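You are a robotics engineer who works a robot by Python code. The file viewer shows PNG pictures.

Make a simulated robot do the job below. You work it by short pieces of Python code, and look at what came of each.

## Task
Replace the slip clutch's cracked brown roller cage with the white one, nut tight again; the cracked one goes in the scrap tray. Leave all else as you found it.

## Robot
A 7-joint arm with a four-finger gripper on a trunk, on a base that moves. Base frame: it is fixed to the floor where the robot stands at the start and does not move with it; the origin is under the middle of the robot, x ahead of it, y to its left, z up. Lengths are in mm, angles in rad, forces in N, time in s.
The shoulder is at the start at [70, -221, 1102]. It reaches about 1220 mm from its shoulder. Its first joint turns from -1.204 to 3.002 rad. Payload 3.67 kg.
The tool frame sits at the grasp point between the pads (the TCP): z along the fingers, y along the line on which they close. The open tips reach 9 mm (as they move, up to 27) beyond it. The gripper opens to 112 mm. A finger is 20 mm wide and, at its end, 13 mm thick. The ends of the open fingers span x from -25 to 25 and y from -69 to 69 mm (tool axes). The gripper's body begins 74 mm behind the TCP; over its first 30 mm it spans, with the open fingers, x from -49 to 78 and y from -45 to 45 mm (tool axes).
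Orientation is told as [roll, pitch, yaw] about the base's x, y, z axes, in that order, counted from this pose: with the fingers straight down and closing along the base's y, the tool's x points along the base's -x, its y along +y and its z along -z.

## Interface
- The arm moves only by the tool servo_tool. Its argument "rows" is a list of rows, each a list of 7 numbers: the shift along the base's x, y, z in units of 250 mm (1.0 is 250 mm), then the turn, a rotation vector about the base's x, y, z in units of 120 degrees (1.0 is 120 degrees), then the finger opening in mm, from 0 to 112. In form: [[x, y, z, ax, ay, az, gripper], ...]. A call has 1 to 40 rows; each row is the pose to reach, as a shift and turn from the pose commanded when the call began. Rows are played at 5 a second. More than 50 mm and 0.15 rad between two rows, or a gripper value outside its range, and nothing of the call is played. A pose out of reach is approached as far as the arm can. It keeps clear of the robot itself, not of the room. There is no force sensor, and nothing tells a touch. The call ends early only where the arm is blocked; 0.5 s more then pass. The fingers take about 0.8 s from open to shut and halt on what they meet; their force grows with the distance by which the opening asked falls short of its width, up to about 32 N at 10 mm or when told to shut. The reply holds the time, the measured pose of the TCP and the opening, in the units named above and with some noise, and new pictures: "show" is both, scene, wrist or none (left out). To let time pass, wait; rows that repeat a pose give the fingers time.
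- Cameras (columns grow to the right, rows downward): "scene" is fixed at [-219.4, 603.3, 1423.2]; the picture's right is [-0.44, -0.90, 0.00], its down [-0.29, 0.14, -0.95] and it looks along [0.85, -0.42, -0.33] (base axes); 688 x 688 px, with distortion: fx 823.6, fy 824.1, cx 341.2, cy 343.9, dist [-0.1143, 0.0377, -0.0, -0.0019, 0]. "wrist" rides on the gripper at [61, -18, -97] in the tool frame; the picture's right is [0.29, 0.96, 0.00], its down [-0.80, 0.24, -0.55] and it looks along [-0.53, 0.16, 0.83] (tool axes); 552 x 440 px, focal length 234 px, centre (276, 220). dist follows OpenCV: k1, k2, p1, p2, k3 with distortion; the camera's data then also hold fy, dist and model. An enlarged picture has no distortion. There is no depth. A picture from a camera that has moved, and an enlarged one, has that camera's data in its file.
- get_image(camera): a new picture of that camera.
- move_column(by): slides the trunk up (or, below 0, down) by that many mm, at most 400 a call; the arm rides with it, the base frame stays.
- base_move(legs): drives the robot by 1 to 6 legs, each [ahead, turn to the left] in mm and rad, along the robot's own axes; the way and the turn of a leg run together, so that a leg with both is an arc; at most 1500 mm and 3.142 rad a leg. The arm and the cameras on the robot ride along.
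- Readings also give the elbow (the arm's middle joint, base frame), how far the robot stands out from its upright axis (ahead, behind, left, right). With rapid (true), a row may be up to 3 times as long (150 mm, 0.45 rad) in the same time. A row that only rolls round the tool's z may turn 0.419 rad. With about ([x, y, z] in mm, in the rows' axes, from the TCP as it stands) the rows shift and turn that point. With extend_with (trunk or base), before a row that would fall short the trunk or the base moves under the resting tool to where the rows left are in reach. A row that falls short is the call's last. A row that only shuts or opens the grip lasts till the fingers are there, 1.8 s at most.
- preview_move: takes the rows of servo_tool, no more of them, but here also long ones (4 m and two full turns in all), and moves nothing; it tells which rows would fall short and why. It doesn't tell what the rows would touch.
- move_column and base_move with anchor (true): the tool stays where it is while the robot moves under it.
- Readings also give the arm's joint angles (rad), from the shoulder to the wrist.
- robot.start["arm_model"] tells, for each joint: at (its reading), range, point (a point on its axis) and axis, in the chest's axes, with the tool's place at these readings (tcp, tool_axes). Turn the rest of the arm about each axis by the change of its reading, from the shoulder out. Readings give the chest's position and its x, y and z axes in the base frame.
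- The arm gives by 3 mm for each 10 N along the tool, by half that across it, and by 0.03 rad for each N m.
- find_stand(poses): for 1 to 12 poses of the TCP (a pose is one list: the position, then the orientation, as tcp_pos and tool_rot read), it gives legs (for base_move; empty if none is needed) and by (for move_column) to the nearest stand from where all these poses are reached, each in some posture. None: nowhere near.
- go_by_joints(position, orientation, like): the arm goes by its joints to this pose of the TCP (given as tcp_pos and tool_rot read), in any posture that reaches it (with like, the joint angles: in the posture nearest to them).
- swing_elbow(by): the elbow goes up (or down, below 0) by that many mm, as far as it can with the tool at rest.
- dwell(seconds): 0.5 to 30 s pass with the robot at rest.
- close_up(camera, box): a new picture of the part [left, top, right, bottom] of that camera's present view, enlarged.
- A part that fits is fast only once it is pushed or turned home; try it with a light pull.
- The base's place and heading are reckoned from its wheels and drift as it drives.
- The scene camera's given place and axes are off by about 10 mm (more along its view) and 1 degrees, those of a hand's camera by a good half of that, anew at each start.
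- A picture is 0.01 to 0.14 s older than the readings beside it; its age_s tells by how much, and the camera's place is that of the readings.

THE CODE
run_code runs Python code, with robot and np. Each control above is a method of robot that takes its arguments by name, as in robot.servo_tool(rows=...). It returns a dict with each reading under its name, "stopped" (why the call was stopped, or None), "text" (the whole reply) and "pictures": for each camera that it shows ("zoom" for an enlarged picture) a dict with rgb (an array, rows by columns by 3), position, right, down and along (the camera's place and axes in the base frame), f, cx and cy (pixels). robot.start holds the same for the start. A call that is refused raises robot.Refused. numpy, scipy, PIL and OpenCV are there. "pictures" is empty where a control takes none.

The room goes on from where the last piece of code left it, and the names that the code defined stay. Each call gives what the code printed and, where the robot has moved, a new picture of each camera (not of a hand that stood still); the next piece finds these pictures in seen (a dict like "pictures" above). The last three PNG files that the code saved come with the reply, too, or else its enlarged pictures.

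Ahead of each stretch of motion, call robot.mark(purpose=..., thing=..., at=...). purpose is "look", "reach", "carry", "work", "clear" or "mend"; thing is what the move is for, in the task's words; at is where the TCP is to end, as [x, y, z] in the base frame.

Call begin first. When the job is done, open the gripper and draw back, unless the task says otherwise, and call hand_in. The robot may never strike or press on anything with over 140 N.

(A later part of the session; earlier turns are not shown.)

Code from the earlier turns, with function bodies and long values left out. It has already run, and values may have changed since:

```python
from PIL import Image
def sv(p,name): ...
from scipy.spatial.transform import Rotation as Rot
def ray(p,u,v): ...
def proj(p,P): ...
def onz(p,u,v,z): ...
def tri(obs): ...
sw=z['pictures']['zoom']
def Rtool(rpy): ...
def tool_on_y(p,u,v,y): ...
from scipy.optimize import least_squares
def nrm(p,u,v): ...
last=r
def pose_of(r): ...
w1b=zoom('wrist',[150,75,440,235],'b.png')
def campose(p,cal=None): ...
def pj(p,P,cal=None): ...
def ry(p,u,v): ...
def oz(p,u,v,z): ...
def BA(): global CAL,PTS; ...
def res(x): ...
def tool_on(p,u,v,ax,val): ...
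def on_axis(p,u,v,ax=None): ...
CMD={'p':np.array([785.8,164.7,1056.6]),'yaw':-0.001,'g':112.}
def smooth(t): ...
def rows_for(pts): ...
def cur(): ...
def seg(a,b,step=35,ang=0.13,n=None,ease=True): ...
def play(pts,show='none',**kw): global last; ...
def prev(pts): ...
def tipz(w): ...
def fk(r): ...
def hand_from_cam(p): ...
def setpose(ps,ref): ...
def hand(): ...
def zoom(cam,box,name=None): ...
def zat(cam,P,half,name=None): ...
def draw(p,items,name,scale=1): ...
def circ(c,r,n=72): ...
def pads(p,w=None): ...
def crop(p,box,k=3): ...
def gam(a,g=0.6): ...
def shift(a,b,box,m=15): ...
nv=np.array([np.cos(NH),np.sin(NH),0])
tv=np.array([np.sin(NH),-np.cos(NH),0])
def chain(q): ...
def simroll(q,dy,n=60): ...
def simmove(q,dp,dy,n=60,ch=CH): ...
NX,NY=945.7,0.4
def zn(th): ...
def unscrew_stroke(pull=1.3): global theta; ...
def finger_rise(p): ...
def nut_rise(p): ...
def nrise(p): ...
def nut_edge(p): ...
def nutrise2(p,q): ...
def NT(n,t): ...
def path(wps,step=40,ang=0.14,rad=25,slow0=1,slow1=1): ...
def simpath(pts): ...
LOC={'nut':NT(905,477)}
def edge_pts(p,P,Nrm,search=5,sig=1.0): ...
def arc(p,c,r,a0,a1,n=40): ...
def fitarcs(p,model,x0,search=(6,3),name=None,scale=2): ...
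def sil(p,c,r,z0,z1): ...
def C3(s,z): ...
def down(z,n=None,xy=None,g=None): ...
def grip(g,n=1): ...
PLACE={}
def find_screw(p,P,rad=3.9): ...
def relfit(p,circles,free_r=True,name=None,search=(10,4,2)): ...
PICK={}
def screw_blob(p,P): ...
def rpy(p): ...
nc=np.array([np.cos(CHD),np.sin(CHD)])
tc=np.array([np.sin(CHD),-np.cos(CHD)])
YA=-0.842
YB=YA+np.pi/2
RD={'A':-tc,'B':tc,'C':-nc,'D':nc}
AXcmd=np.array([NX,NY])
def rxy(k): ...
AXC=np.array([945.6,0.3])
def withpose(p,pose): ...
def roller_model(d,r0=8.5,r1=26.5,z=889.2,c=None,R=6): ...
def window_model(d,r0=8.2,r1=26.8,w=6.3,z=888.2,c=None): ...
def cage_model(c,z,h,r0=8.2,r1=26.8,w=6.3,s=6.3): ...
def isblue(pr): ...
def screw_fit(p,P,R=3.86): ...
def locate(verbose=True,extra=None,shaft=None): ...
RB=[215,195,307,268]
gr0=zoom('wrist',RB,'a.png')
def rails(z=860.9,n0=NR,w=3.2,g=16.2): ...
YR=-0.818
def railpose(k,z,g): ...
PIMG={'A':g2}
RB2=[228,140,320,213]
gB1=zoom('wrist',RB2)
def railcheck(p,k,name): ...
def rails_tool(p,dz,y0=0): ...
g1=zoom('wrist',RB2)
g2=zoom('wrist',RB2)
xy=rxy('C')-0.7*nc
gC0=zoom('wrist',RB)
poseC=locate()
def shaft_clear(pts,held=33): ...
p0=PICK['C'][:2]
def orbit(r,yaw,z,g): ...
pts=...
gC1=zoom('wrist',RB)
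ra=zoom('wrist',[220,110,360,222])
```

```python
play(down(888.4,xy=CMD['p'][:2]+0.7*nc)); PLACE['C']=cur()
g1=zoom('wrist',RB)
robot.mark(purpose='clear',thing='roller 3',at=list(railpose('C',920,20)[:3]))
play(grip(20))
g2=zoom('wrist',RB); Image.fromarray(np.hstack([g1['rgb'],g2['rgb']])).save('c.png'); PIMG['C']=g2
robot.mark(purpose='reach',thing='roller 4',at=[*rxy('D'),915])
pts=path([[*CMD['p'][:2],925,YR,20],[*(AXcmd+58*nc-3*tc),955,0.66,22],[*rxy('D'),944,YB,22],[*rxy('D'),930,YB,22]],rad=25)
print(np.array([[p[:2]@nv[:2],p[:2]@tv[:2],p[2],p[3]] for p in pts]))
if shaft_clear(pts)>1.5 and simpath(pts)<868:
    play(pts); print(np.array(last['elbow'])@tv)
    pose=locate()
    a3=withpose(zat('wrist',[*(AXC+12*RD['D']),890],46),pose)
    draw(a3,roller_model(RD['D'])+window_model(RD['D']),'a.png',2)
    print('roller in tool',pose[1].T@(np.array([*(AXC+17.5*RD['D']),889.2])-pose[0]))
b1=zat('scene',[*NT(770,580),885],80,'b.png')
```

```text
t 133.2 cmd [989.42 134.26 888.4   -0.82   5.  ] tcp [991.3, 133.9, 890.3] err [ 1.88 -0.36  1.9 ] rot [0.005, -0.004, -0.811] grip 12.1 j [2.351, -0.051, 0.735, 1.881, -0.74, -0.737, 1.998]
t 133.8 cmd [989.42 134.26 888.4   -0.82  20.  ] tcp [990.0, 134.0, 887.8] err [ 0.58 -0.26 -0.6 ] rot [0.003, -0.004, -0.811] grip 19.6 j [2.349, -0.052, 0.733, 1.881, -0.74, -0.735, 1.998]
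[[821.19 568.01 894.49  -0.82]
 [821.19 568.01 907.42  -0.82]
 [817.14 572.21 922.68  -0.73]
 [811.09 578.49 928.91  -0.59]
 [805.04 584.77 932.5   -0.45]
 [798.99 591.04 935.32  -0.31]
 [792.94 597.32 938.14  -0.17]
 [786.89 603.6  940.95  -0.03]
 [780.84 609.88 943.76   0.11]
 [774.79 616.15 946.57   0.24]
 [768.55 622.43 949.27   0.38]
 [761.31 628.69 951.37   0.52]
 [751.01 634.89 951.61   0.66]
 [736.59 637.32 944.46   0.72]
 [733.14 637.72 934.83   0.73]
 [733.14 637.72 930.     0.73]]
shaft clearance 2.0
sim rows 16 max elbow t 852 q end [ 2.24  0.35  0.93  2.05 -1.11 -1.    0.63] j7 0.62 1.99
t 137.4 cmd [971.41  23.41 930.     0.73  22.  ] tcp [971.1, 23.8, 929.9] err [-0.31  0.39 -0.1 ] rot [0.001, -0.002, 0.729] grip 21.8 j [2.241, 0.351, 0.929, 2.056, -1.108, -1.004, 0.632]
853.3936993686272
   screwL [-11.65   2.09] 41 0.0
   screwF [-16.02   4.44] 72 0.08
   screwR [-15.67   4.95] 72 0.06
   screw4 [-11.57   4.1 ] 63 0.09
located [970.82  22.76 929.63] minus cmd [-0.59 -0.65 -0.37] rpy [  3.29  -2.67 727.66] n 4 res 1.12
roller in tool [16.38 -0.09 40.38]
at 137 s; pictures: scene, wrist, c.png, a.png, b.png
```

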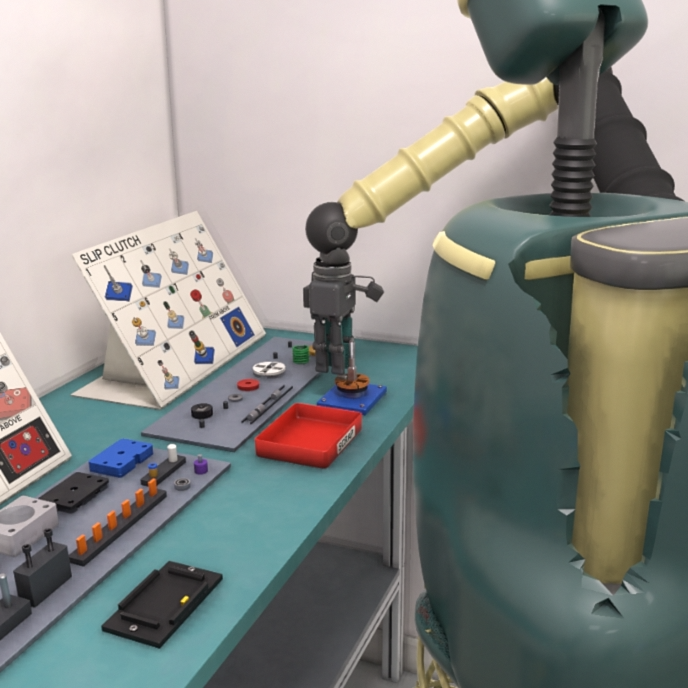

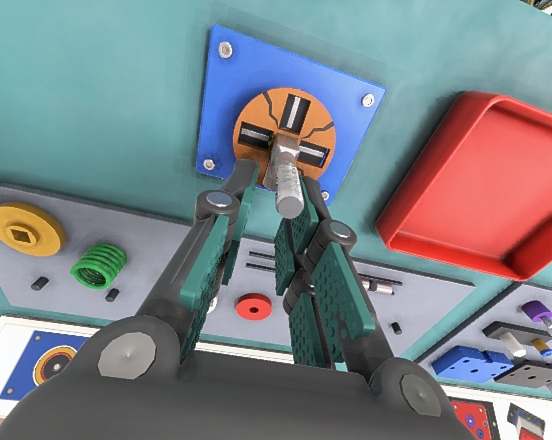

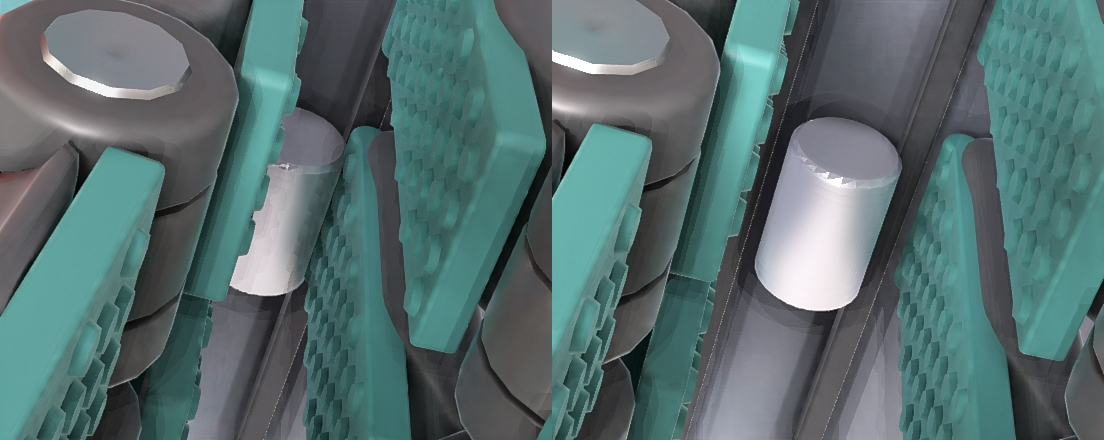

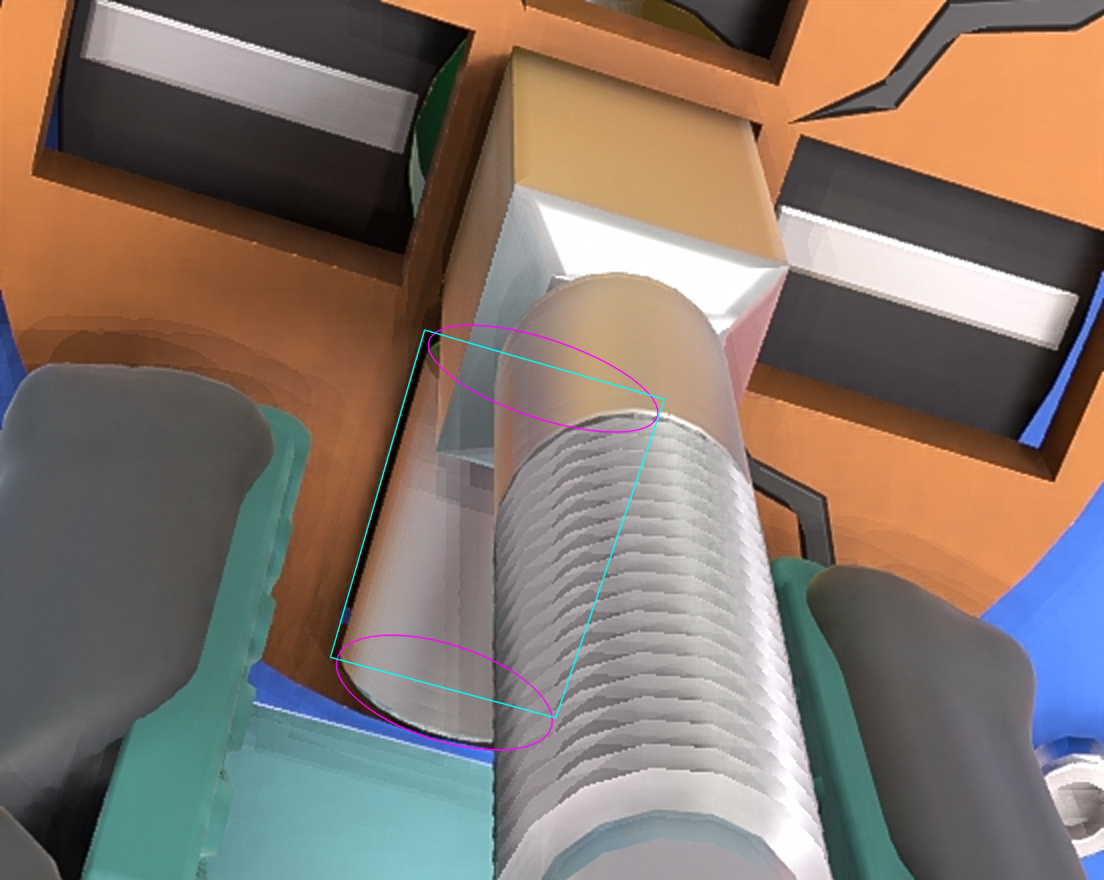

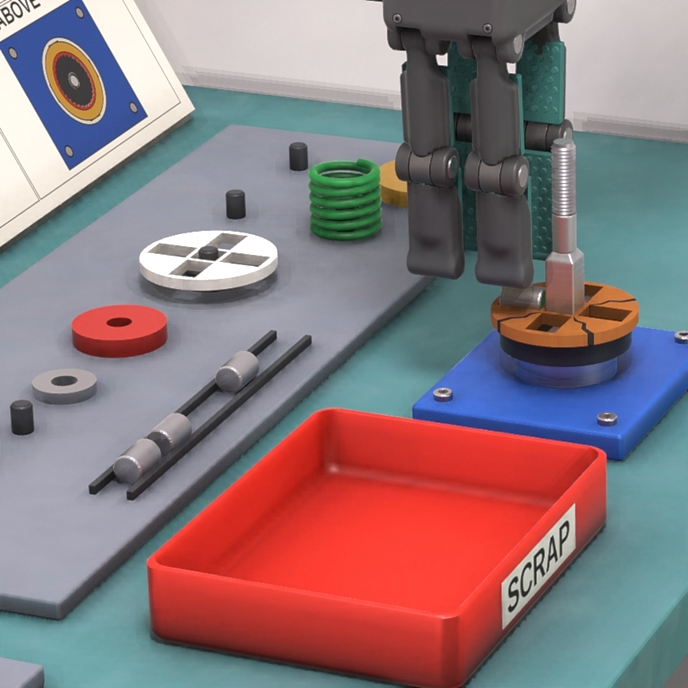

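```python
xy=rxy('D')+0.6*nc
play(down(915.3,xy=xy,g=18)+[[*xy,915.3,YB,5]]); PICK['D']=cur()
gD0=zoom('wrist',RB2); poseD=locate(); rt=poseD[1].T@(np.array([*(AXC+17.5*RD['D']),889.2])-poseD[0]); print('roller in tool',rt)
if 11<last['grip_width']<13 and rt[2]<26.8:
    robot.mark(purpose='carry',thing='roller 4',at=list(railpose('D',889,5)[:3]))
    rp=railpose('D',901,5); rp[:2]+=0.5*nc
    pts=path([[*xy,934,YB,5],[*(AXcmd+58*nc),946,0.6,5],[*rp[:2],928,YR,5],rp],rad=18,slow0=1.3)
    shaft_clear(pts[2:]); play(pts)
    gD1=zoom('wrist',RB2)
    ra=zoom('wrist',[220,100,340,196]); 
    draw(ra,rails_tool(ra,901-860),'a.png',2); Image.fromarray(np.hstack([gB1['rgb'],gD1['rgb']])).save('c.png')
b1=zat('scene',[*CMD['p'][:2],872],40,'b.png')
```

```text
t 138.6 cmd [971.86  23.81 915.3    0.73   5.  ] tcp [970.8, 23.2, 915.3] err [-1.06 -0.61  0.  ] rot [0.002, 0.0, 0.728] grip 11.6 j [2.222, 0.342, 0.922, 2.054, -1.127, -0.991, 0.642]
   screwL [-2.34  4.03] 72 0.06
   screwF [-4.56  8.25] 72 0.06
   screwR [ 0.1  10.53] 72 0.06
   screw4 [0.24 5.37] 69 0.09
located [970.72  23.49 915.52] minus cmd [-1.14 -0.32  0.22] rpy [  2.98   1.58 728.39] n 4 res 0.22
roller in tool [16.64 -0.63 26.34]
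shaft clearance 2.6
t 142.1 cmd [1030.97   89.59  901.     -0.82    5.  ] tcp [1030.3, 90.2, 901.4] err [-0.67  0.61  0.4 ] rot [0.001, -0.001, -0.815] grip 11.6 j [2.323, 0.042, 0.716, 1.847, -0.773, -0.798, 1.923]
at 142 s; pictures: scene, wrist, a.png, c.png, b.png
```

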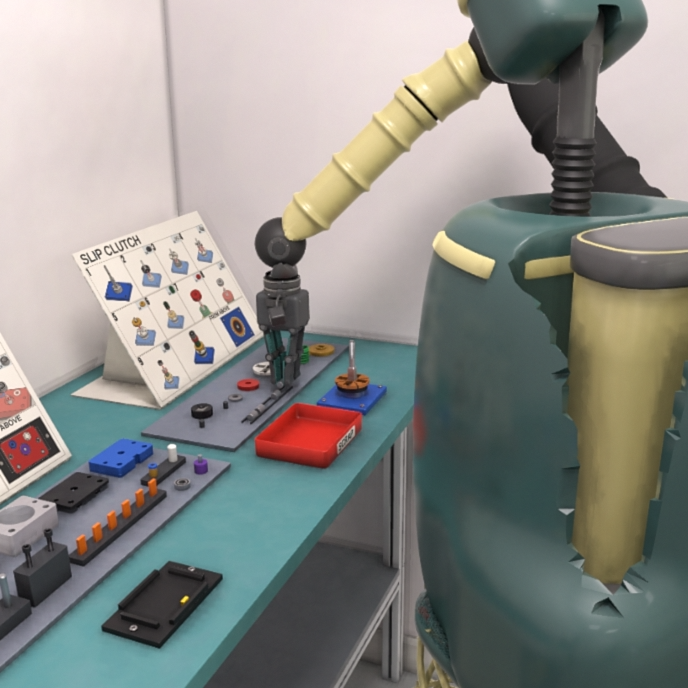

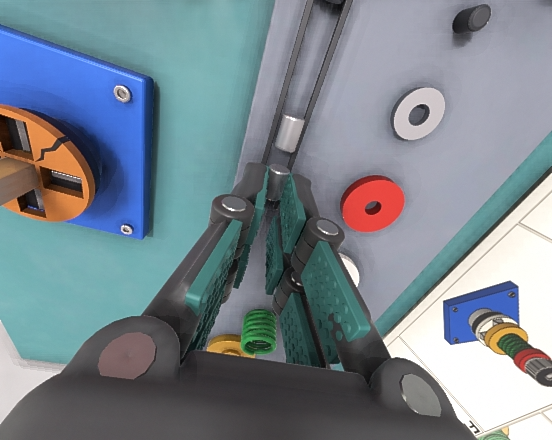

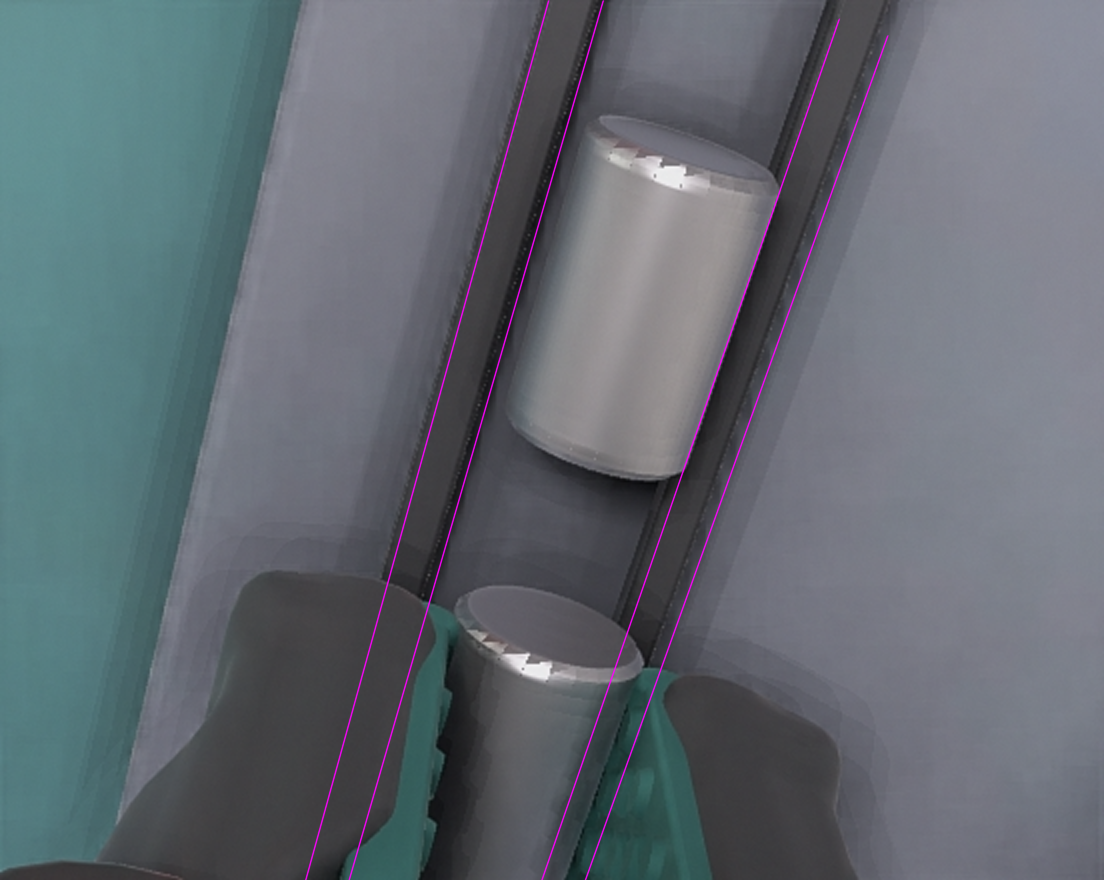

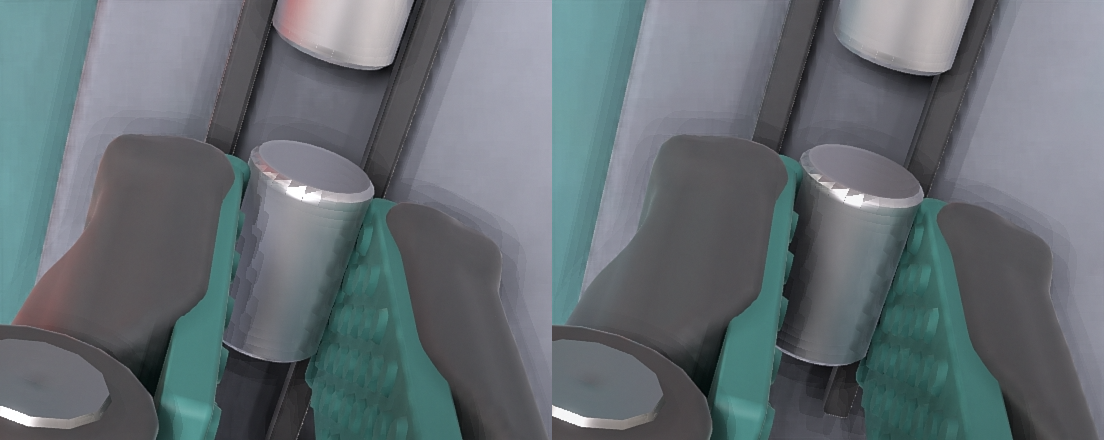

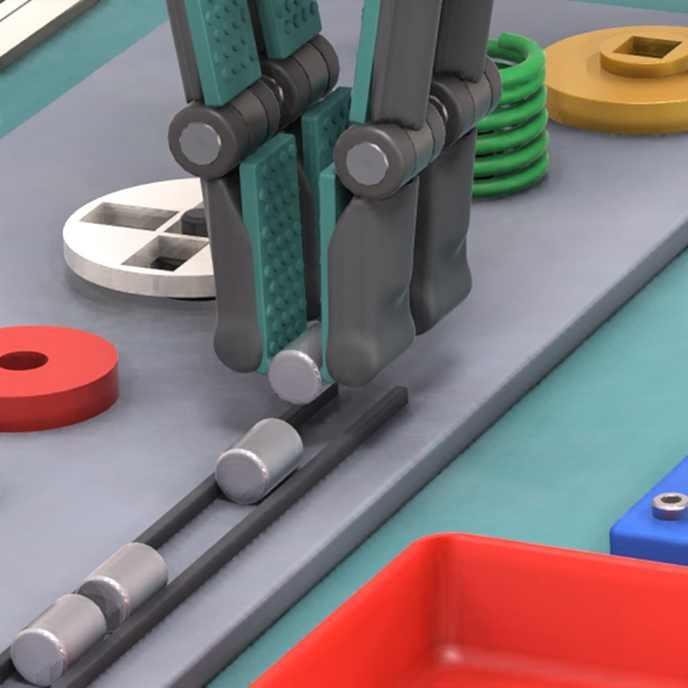

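```python
play(down(889.2,xy=CMD['p'][:2]-0.3*nc)); PLACE['D']=cur()
g1=zoom('wrist',RB2)
robot.mark(purpose='clear',thing='roller 4',at=list(railpose('D',920,20)[:3]))
play(grip(20))
g2=zoom('wrist',RB2); Image.fromarray(np.hstack([g1['rgb'],g2['rgb']])).save('c.png'); PIMG['D']=g2
robot.mark(purpose='reach',thing='cracked brown cage',at=[NX,NY,910])
pts=path([[*CMD['p'][:2],930,YR,20],[*(AXcmd+10*nc),1022,YA,60],[NX,NY,985,YA,74],[NX,NY,925,YA,74]],rad=25)
print(np.array([[p[:2]@nv[:2],p[:2]@tv[:2],p[2],p[4]] for p in pts]))
play(pts)
pose=locate()
a2=withpose(zat('wrist',[NX,NY,888],75),pose)
x,e=relfit(a2,[(29.7,888.2,90,150),(29.7,888.2,210,270),(29.7,883.2,-60,60),(29.7,888.2,-60,60)],name='a.png',search=(5,3,2)); print(x,e,a2['Rt'].T@(np.array([x[0],x[1],888.2+x[2]])-a2['tp']))
brown_ref=a2
T=np.array([oz(w1b,*uv,882) for uv in [(229,87),(305,270),(122,345),(19,207)]]); print(np.stack([T@nv,T@tv],1))
b1=zat('scene',[*NT(730,560),885],80,'b.png')
T2=np.array([oz(sw,*uv,z) for uv,z in [((247,490),882),((46,452),882),((160,353),882),((347,378),882)]]); print(np.stack([T2@nv,T2@tv],1))
```

```text
t 142.9 cmd [1030.74   89.39  889.2    -0.82    5.  ] tcp [1031.5, 88.5, 891.2] err [ 0.76 -0.89  2.  ] rot [0.003, 0.003, -0.814] grip 11.6 j [2.309, 0.04, 0.709, 1.848, -0.789, -0.784, 1.932]
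t 143.6 cmd [1030.74   89.39  889.2    -0.82   20.  ] tcp [1030.5, 88.5, 888.0] err [-0.24 -0.89 -1.2 ] rot [0.002, 0.001, -0.821] grip 19.5 j [2.309, 0.038, 0.705, 1.848, -0.787, -0.78, 1.939]
[[ 821.45  629.    894.84   20.  ]
 [ 821.45  629.    906.69   20.  ]
 [ 818.97  629.19  924.43   20.88]
 [ 804.58  630.27  943.67   25.98]
 [ 781.03  632.04  962.96   34.33]
 [ 752.92  634.15  985.89   44.3 ]
 [ 724.75  636.27 1008.71   54.33]
 [ 702.91  637.42 1000.79   68.02]
 [ 699.11  637.38  975.24   73.34]
 [ 698.64  637.38  954.71   74.  ]
 [ 698.64  637.38  939.49   74.  ]
 [ 698.64  637.38  929.6    74.  ]
 [ 698.64  637.38  925.     74.  ]]
t 146.7 cmd [945.7    0.4  925.    -0.84  74.  ] tcp [945.9, 1.0, 923.5] err [ 0.2  0.6 -1.5] rot [0.0, -0.002, -0.839] grip 73.3 j [2.478, 0.178, 0.656, 2.133, -0.834, -0.717, 2.002]
   screwL [ 1.76 -5.66] 71 -0.02
   screwF [ 1.4  -4.66] 72 0.04
   screwR [ 1.36 -2.9 ] 68 0.08
   screw4 [ 2.07 -3.26] 57 0.13
located [946.03   0.49 923.33] minus cmd [ 0.33  0.09 -1.67] rpy [   0.93   -0.   -839.47] n 4 res 0.63
[945.66   0.15  -0.05] 0.10388111162085893 [-0.01 -0.54 35.18]
[[641.61 385.49]
 [756.34 387.03]
 [754.11 528.57]
 [643.03 527.61]]
[[639.78 379.32]
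 [754.76 383.37]
 [752.6  521.42]
 [640.07 525.29]]
at 147 s; pictures: scene, wrist, c.png, a.png, b.png
```

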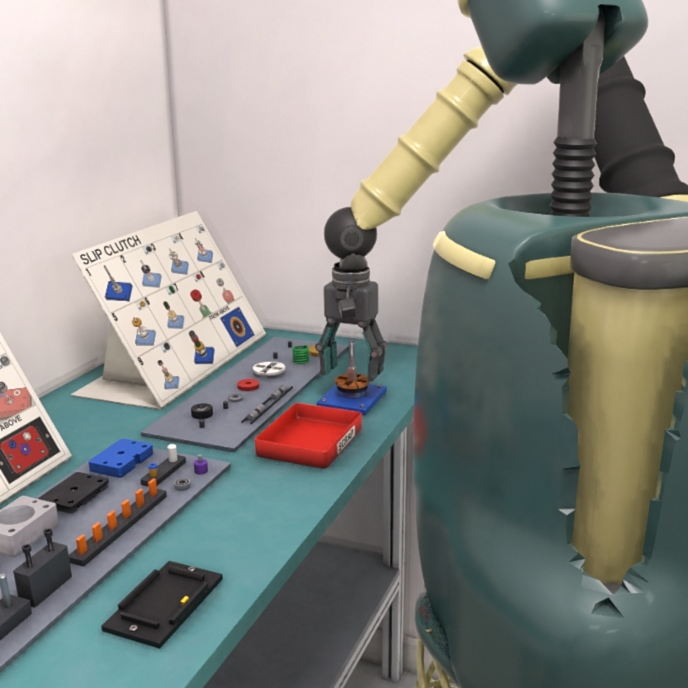

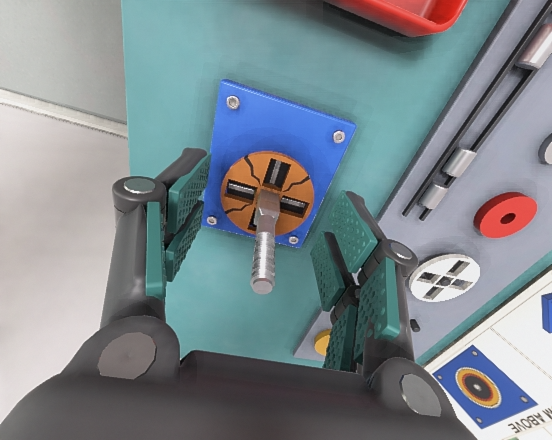

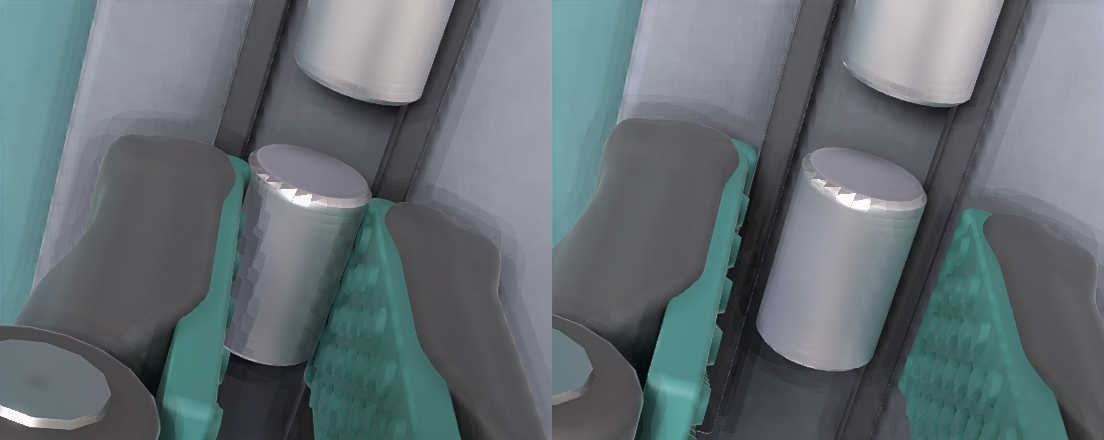

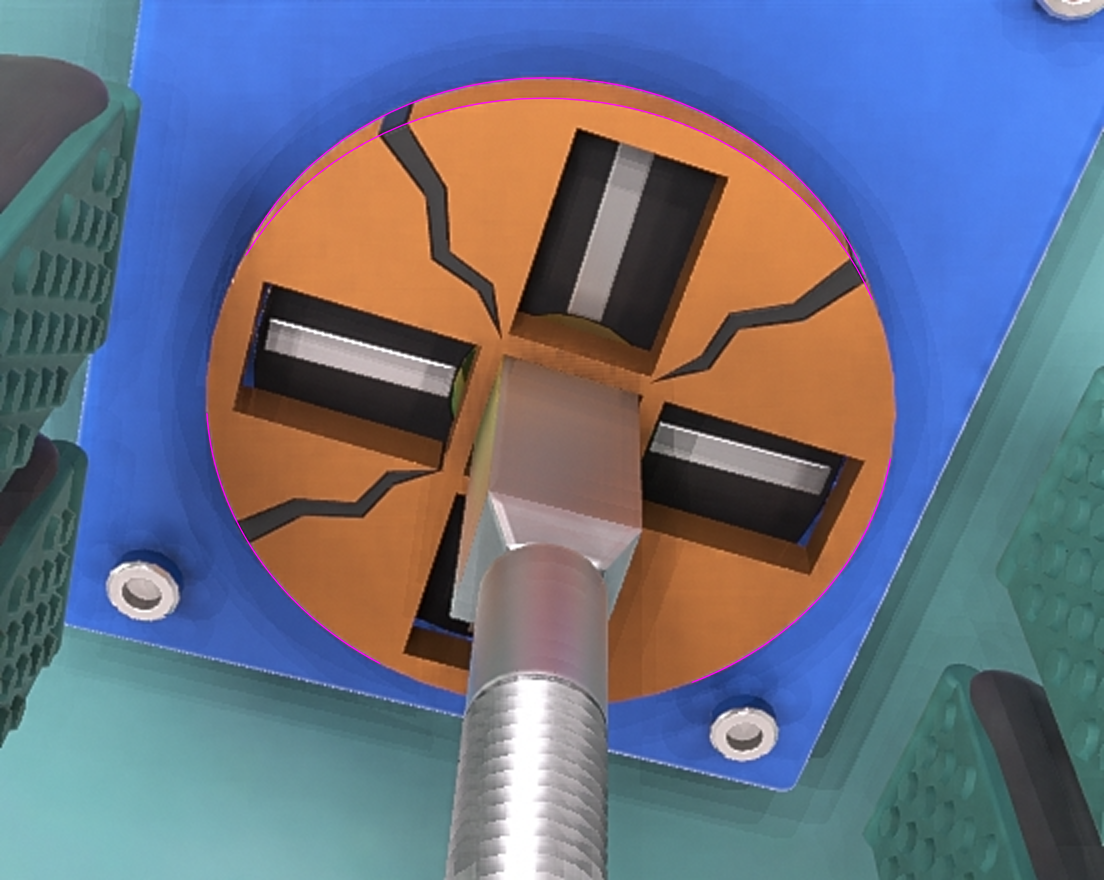

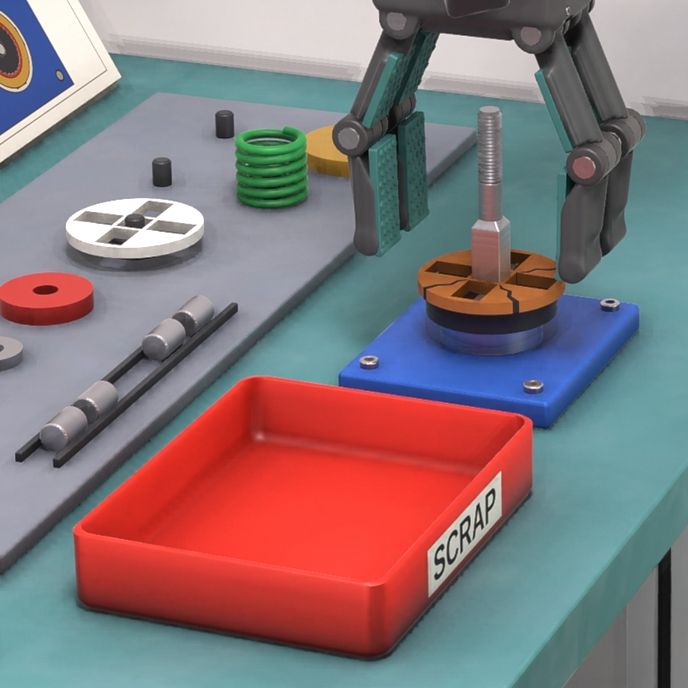

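```python
xy=AXcmd-0.4*nc
play(down(911.0,xy=xy,g=67)+[[*xy,911.0,YA,52]]); PICK['brown']=cur()
CB=[200,150,336,258]
gb0=zoom('wrist',CB); pose_b=locate(); gb0=withpose(gb0,pose_b)
print('axis in tool',pose_b[1].T@(np.array([*AXC,888.2])-pose_b[0]))
if 56<last['grip_width']<61:
    LOC['tray']=NT(698,458)
    robot.mark(purpose='carry',thing='cracked brown cage',at=[*LOC['tray'],881])
    pts=path([[*xy,1018,YA,52],[*LOC['tray'],985,YA,52],[*LOC['tray'],900,YA,52]],rad=16,slow0=2.2)
    play(pts)
gb1=zoom('wrist',CB); Image.fromarray(np.hstack([gb0['rgb'],gb1['rgb']])).save('a.png')
b1=zat('scene',[*LOC['tray'],880],60,'b.png'); b2=zat('scene',[NX,NY,905],45,'c.png')
```

```text
t 148.1 cmd [945.4    0.13 911.    -0.84  52.  ] tcp [946.4, -0.4, 910.9] err [ 1.   -0.53 -0.1 ] rot [0.002, 0.0, -0.839] grip 58.9 j [2.466, 0.162, 0.639, 2.136, -0.846, -0.686, 2.009]
   screwL [-13.08  -6.13] 70 0.02
   screwF [-17.84  -6.49] 67 0.04
   screwR [-11.67  -2.04] 23 0.01
   screw4 [-10.93  -2.8 ] 42 0.08
located [945.97  -0.21 910.18] minus cmd [ 0.56 -0.34 -0.82] rpy [   2.73   -0.71 -838.57] n 3 res 0.67
axis in tool [ 0.64  0.01 21.98]
t 152.3 cmd [824.27 132.43 900.    -0.84  52.  ] tcp [824.7, 133.1, 898.9] err [ 0.43  0.67 -1.1 ] rot [0.0, -0.002, -0.839] grip 58.9 j [2.55, -0.119, 0.827, 2.203, -0.712, -0.555, 2.244]
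at 152 s; pictures: scene, wrist, a.png, b.png, c.png
```

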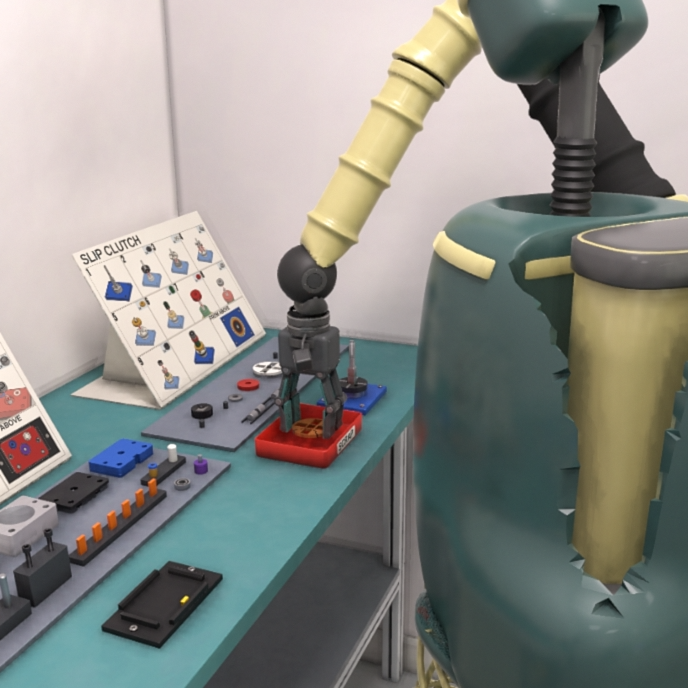

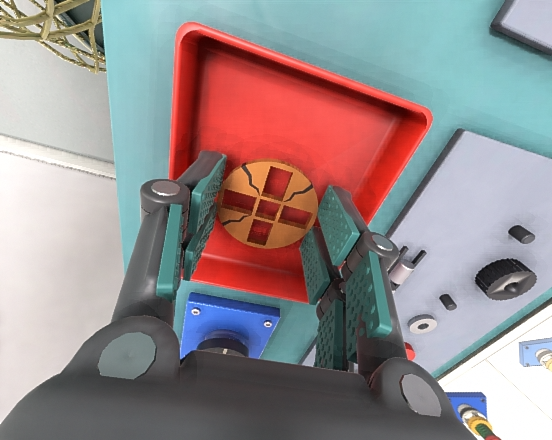

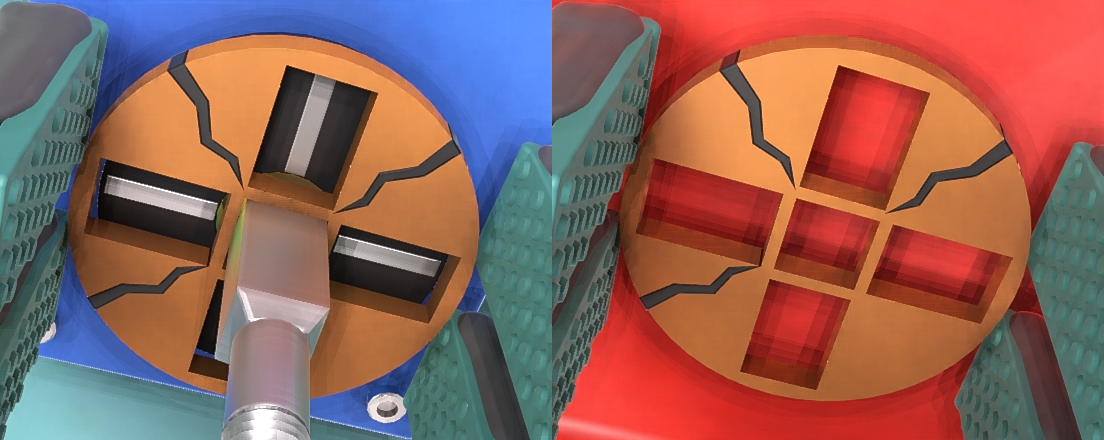

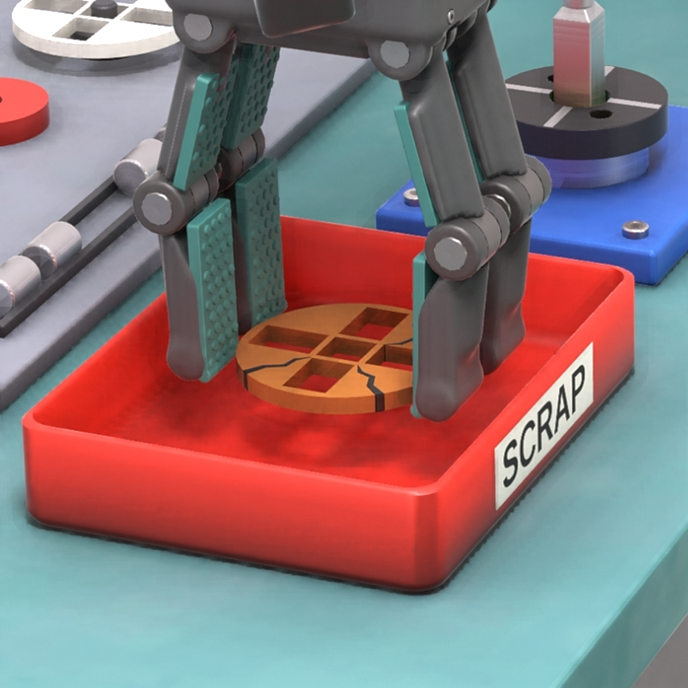

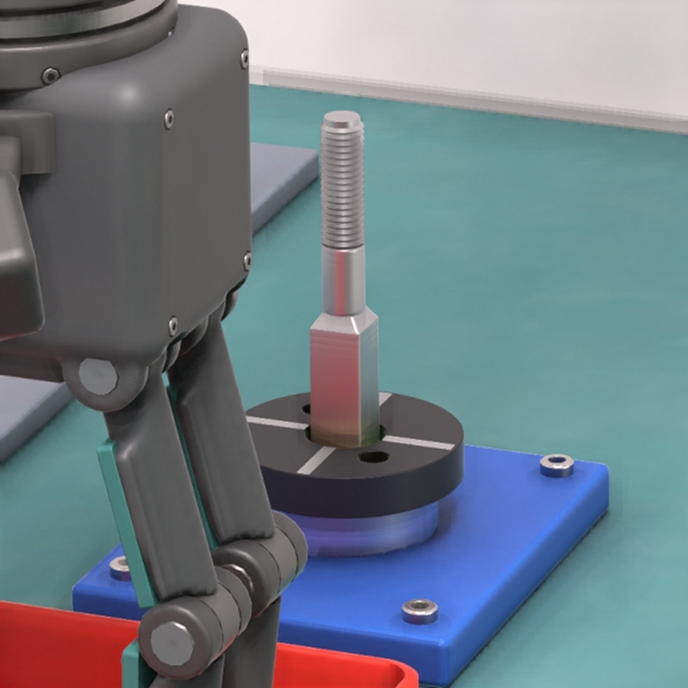

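```python
play(down(880.8)); g1=zoom('wrist',CB)
robot.mark(purpose='clear',thing='cracked brown cage',at=[*LOC['tray'],930])
play(grip(68))
g2=zoom('wrist',CB); print('release',shift(g1,g2,(200,50,400,300)))
LOC['white']=np.array([1114.0,88.6]); YC=-0.820
robot.mark(purpose='reach',thing='white cage',at=[*LOC['white'],893])
pts=path([[*LOC['tray'],950,YA,68],[*NT(800,545),965,YC,72],[*LOC['white'],945,YC,74],[*LOC['white'],910,YC,74]],rad=30)
shaft_clear(pts); play(pts)
a2=zoom('wrist',CB); wc_h=a2
def cage_arcs(x,R=29.72): return [([x[0],x[1],x[2]],R,70,290),([x[0],x[1],x[2]-5],R,-55,55),([x[0],x[1],x[2]],R,-55,55)]
x,e=fitarcs(a2,cage_arcs,[*LOC['white'],870],search=(9,4,2),name='a.png'); print(x,e,a2['Rt'].T@(x-a2['tp']))
b1=zat('scene',[*LOC['white'],880],45,'b.png'); b2=zat('scene',[*LOC['tray'],870],60,'c.png')
```

```text
t 153.4 cmd [824.27 132.43 880.8   -0.84  52.  ] tcp [824.9, 130.9, 880.7] err [ 0.63 -1.53 -0.1 ] rot [0.0, 0.0, -0.839] grip 58.9 j [2.536, -0.152, 0.801, 2.204, -0.721, -0.511, 2.251]
t 154.0 cmd [824.27 132.43 880.8   -0.84  68.  ] tcp [823.9, 132.9, 880.8] err [-0.37  0.47  0.  ] rot [0.0, 0.0, -0.839] grip 67.9 j [2.536, -0.152, 0.803, 2.204, -0.721, -0.511, 2.25]
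release (array([-1.82, -4.01]), np.float32(0.9874769))
shaft clearance 61.2
t 157.5 cmd [1114.     88.6   910.     -0.82   74.  ] tcp [1115.3, 89.9, 908.9] err [ 1.3  1.3 -1.1] rot [-0.001, 0.004, -0.824] grip 73.4 j [2.243, 0.047, 0.712, 1.637, -0.738, -0.911, 1.798]
[1113.44   89.83  870.88] 0.8919301953309308 [ 0.25  0.   37.06]
at 158 s; pictures: scene, wrist, a.png, b.png, c.png
```

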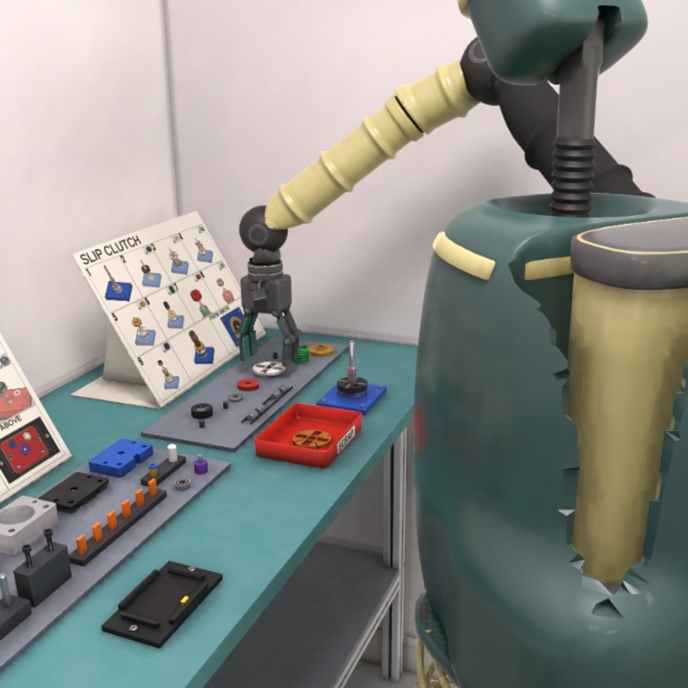

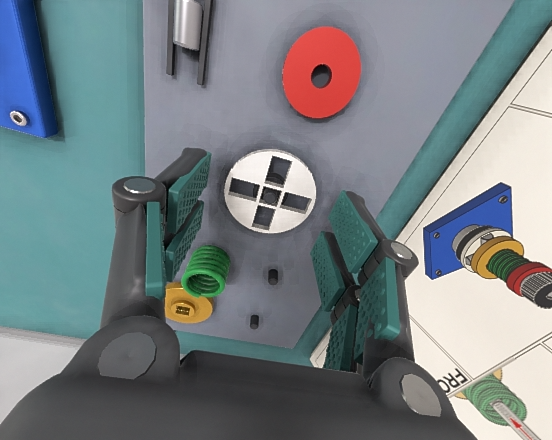

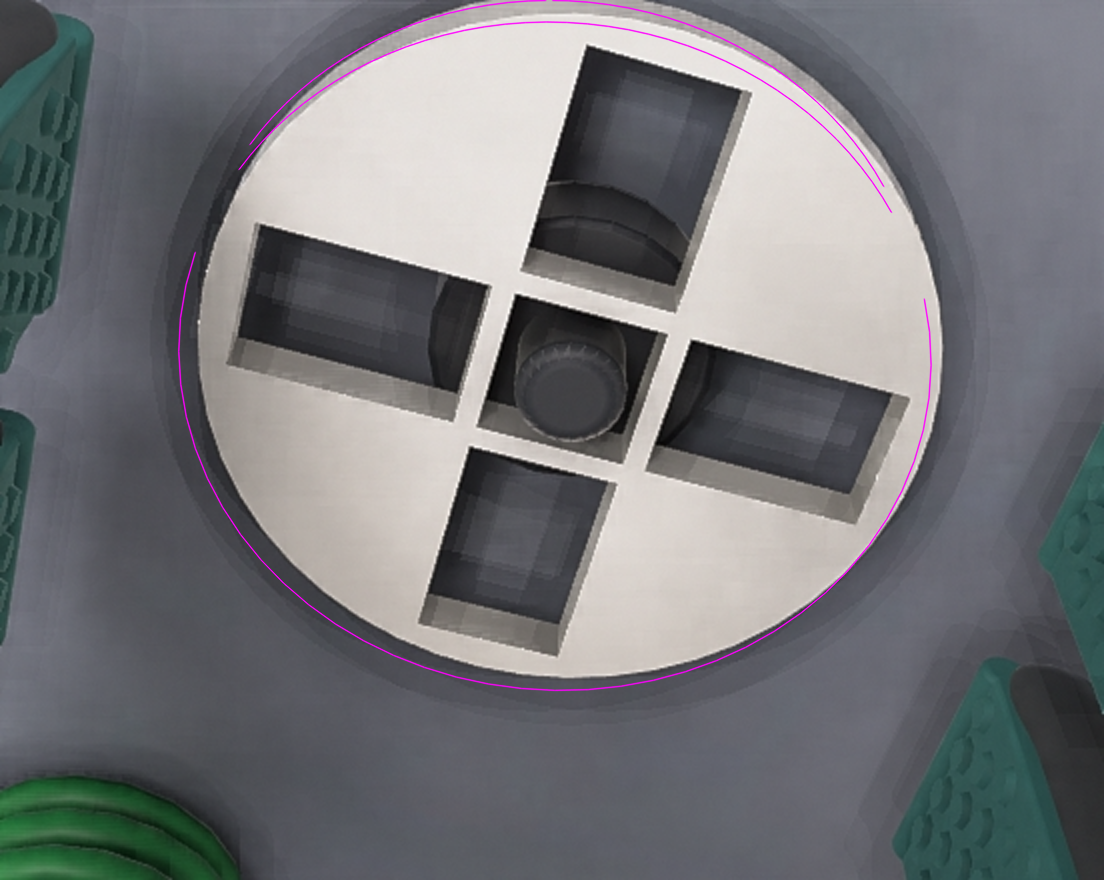

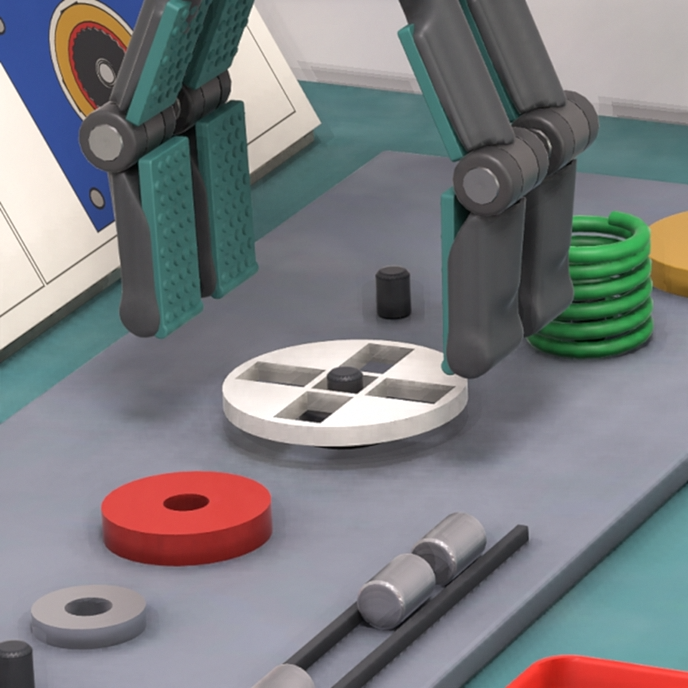

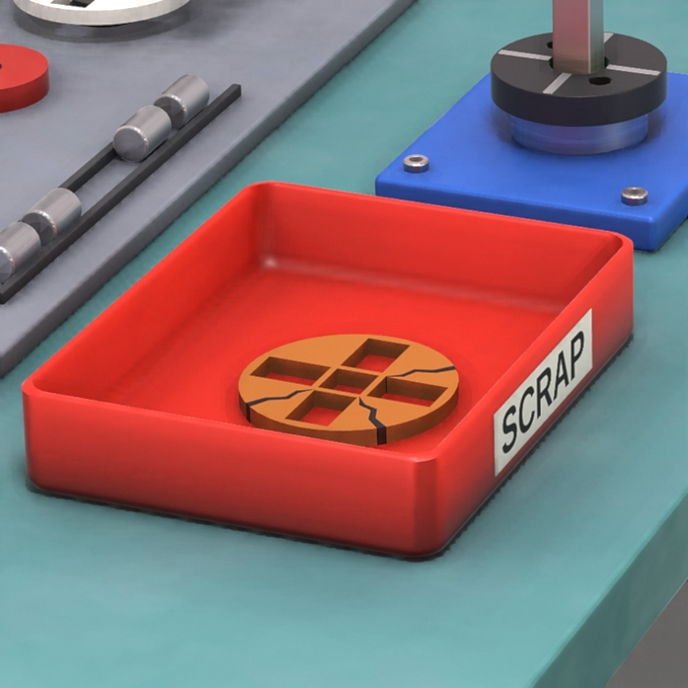

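```python
def line(a,b,n=14,tr=0.1): 
    a=np.array(a,float);b=np.array(b,float); return a+np.linspace(tr,1-tr,n)[:,None]*(b-a)
def poly(c): return [line(c[i],c[(i+1)%len(c)]) for i in range(len(c))]
def carc(r,z,a0,a1,n=40):
    a=np.radians(np.linspace(a0,a1,n)); return np.stack([r*np.cos(a),r*np.sin(a),z+0*a],1)
def rotz(P,a): return P@Rot.from_rotvec([0,0,a]).as_matrix().T
CAGE=[carc(29.72,0,50,300,80)]
for k in range(4): CAGE+=[rotz(l,k*np.pi/2) for l in poly([[8.2,-6.3,0],[26.75,-6.3,0],[26.75,6.3,0],[8.2,6.3,0]])]
CAGE+=poly([[-6.3,-6.3,0],[6.3,-6.3,0],[6.3,6.3,0],[-6.3,6.3,0]])
def toolfit(p,curves,x0,search=(8,4,2),name=None,tilt=0.01,scale=2,zs=None):
    """pose (x,y,z,rx,ry,rz) of a part in the tool frame (z along the fingers)"""
    x=np.array(x0,float)
    def W(x,c): return p['tp']+(c@Rot.from_rotvec(x[3:]).as_matrix().T+x[:3])@p['Rt'].T
    for s_ in search:
        E=[edge_pts(p,W(x,c),np.zeros_like(c),search=s_) for c in curves]
        def f(x):
            r=[]
            for c,e in zip(curves,E):
                uv=pj(p,W(x,c)); r+=[(uv[i]-q)@n for i,q,n in e]
            return np.array(r+[x[3]/tilt*0.5,x[4]/tilt*0.5,(x[5]-x0[5])*0.5]+([(x[2]-x0[2])/zs] if zs else []))
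        o=least_squares(f,x,loss='cauchy',f_scale=0.5 if s_<5 else 2,x_scale=[1,1,1,.01,.01,.01]); x=o.x
    if name: draw(p,[(W(x,c),(255,0,255)) for c in curves],name,scale)
    print('part in tool',x[:3],'rot mrad',x[3:]*1000,'med',np.median(np.abs(o.fun)).round(2))
    return x
a2=zoom('wrist',[195,135,345,255])
c0=tool_on(wc_h,572/2,378/2,2,38); print(c0)
xw=toolfit(a2,CAGE,[*c0,0,0,0],name='a.png')
xb=toolfit(gb1,CAGE,[0.3,0,22,0,0,0],name='b.png')
xb0=toolfit(gb0,CAGE[:13],[0.3,0,22,0,0,0])
```

```text
[ 1.4  1.  38. ]
part in tool [ 0.58  1.11 38.97] rot mrad [ 0.36 -2.6  -3.17] med 0.12
part in tool [ 0.37 -0.14 21.86] rot mrad [ 4.41 -0.98 19.53] med 0.24
part in tool [ 0.39 -0.14 21.82] rot mrad [ 3.73  0.17 19.73] med 0.14
at 158 s; pictures: a.png, b.png
```

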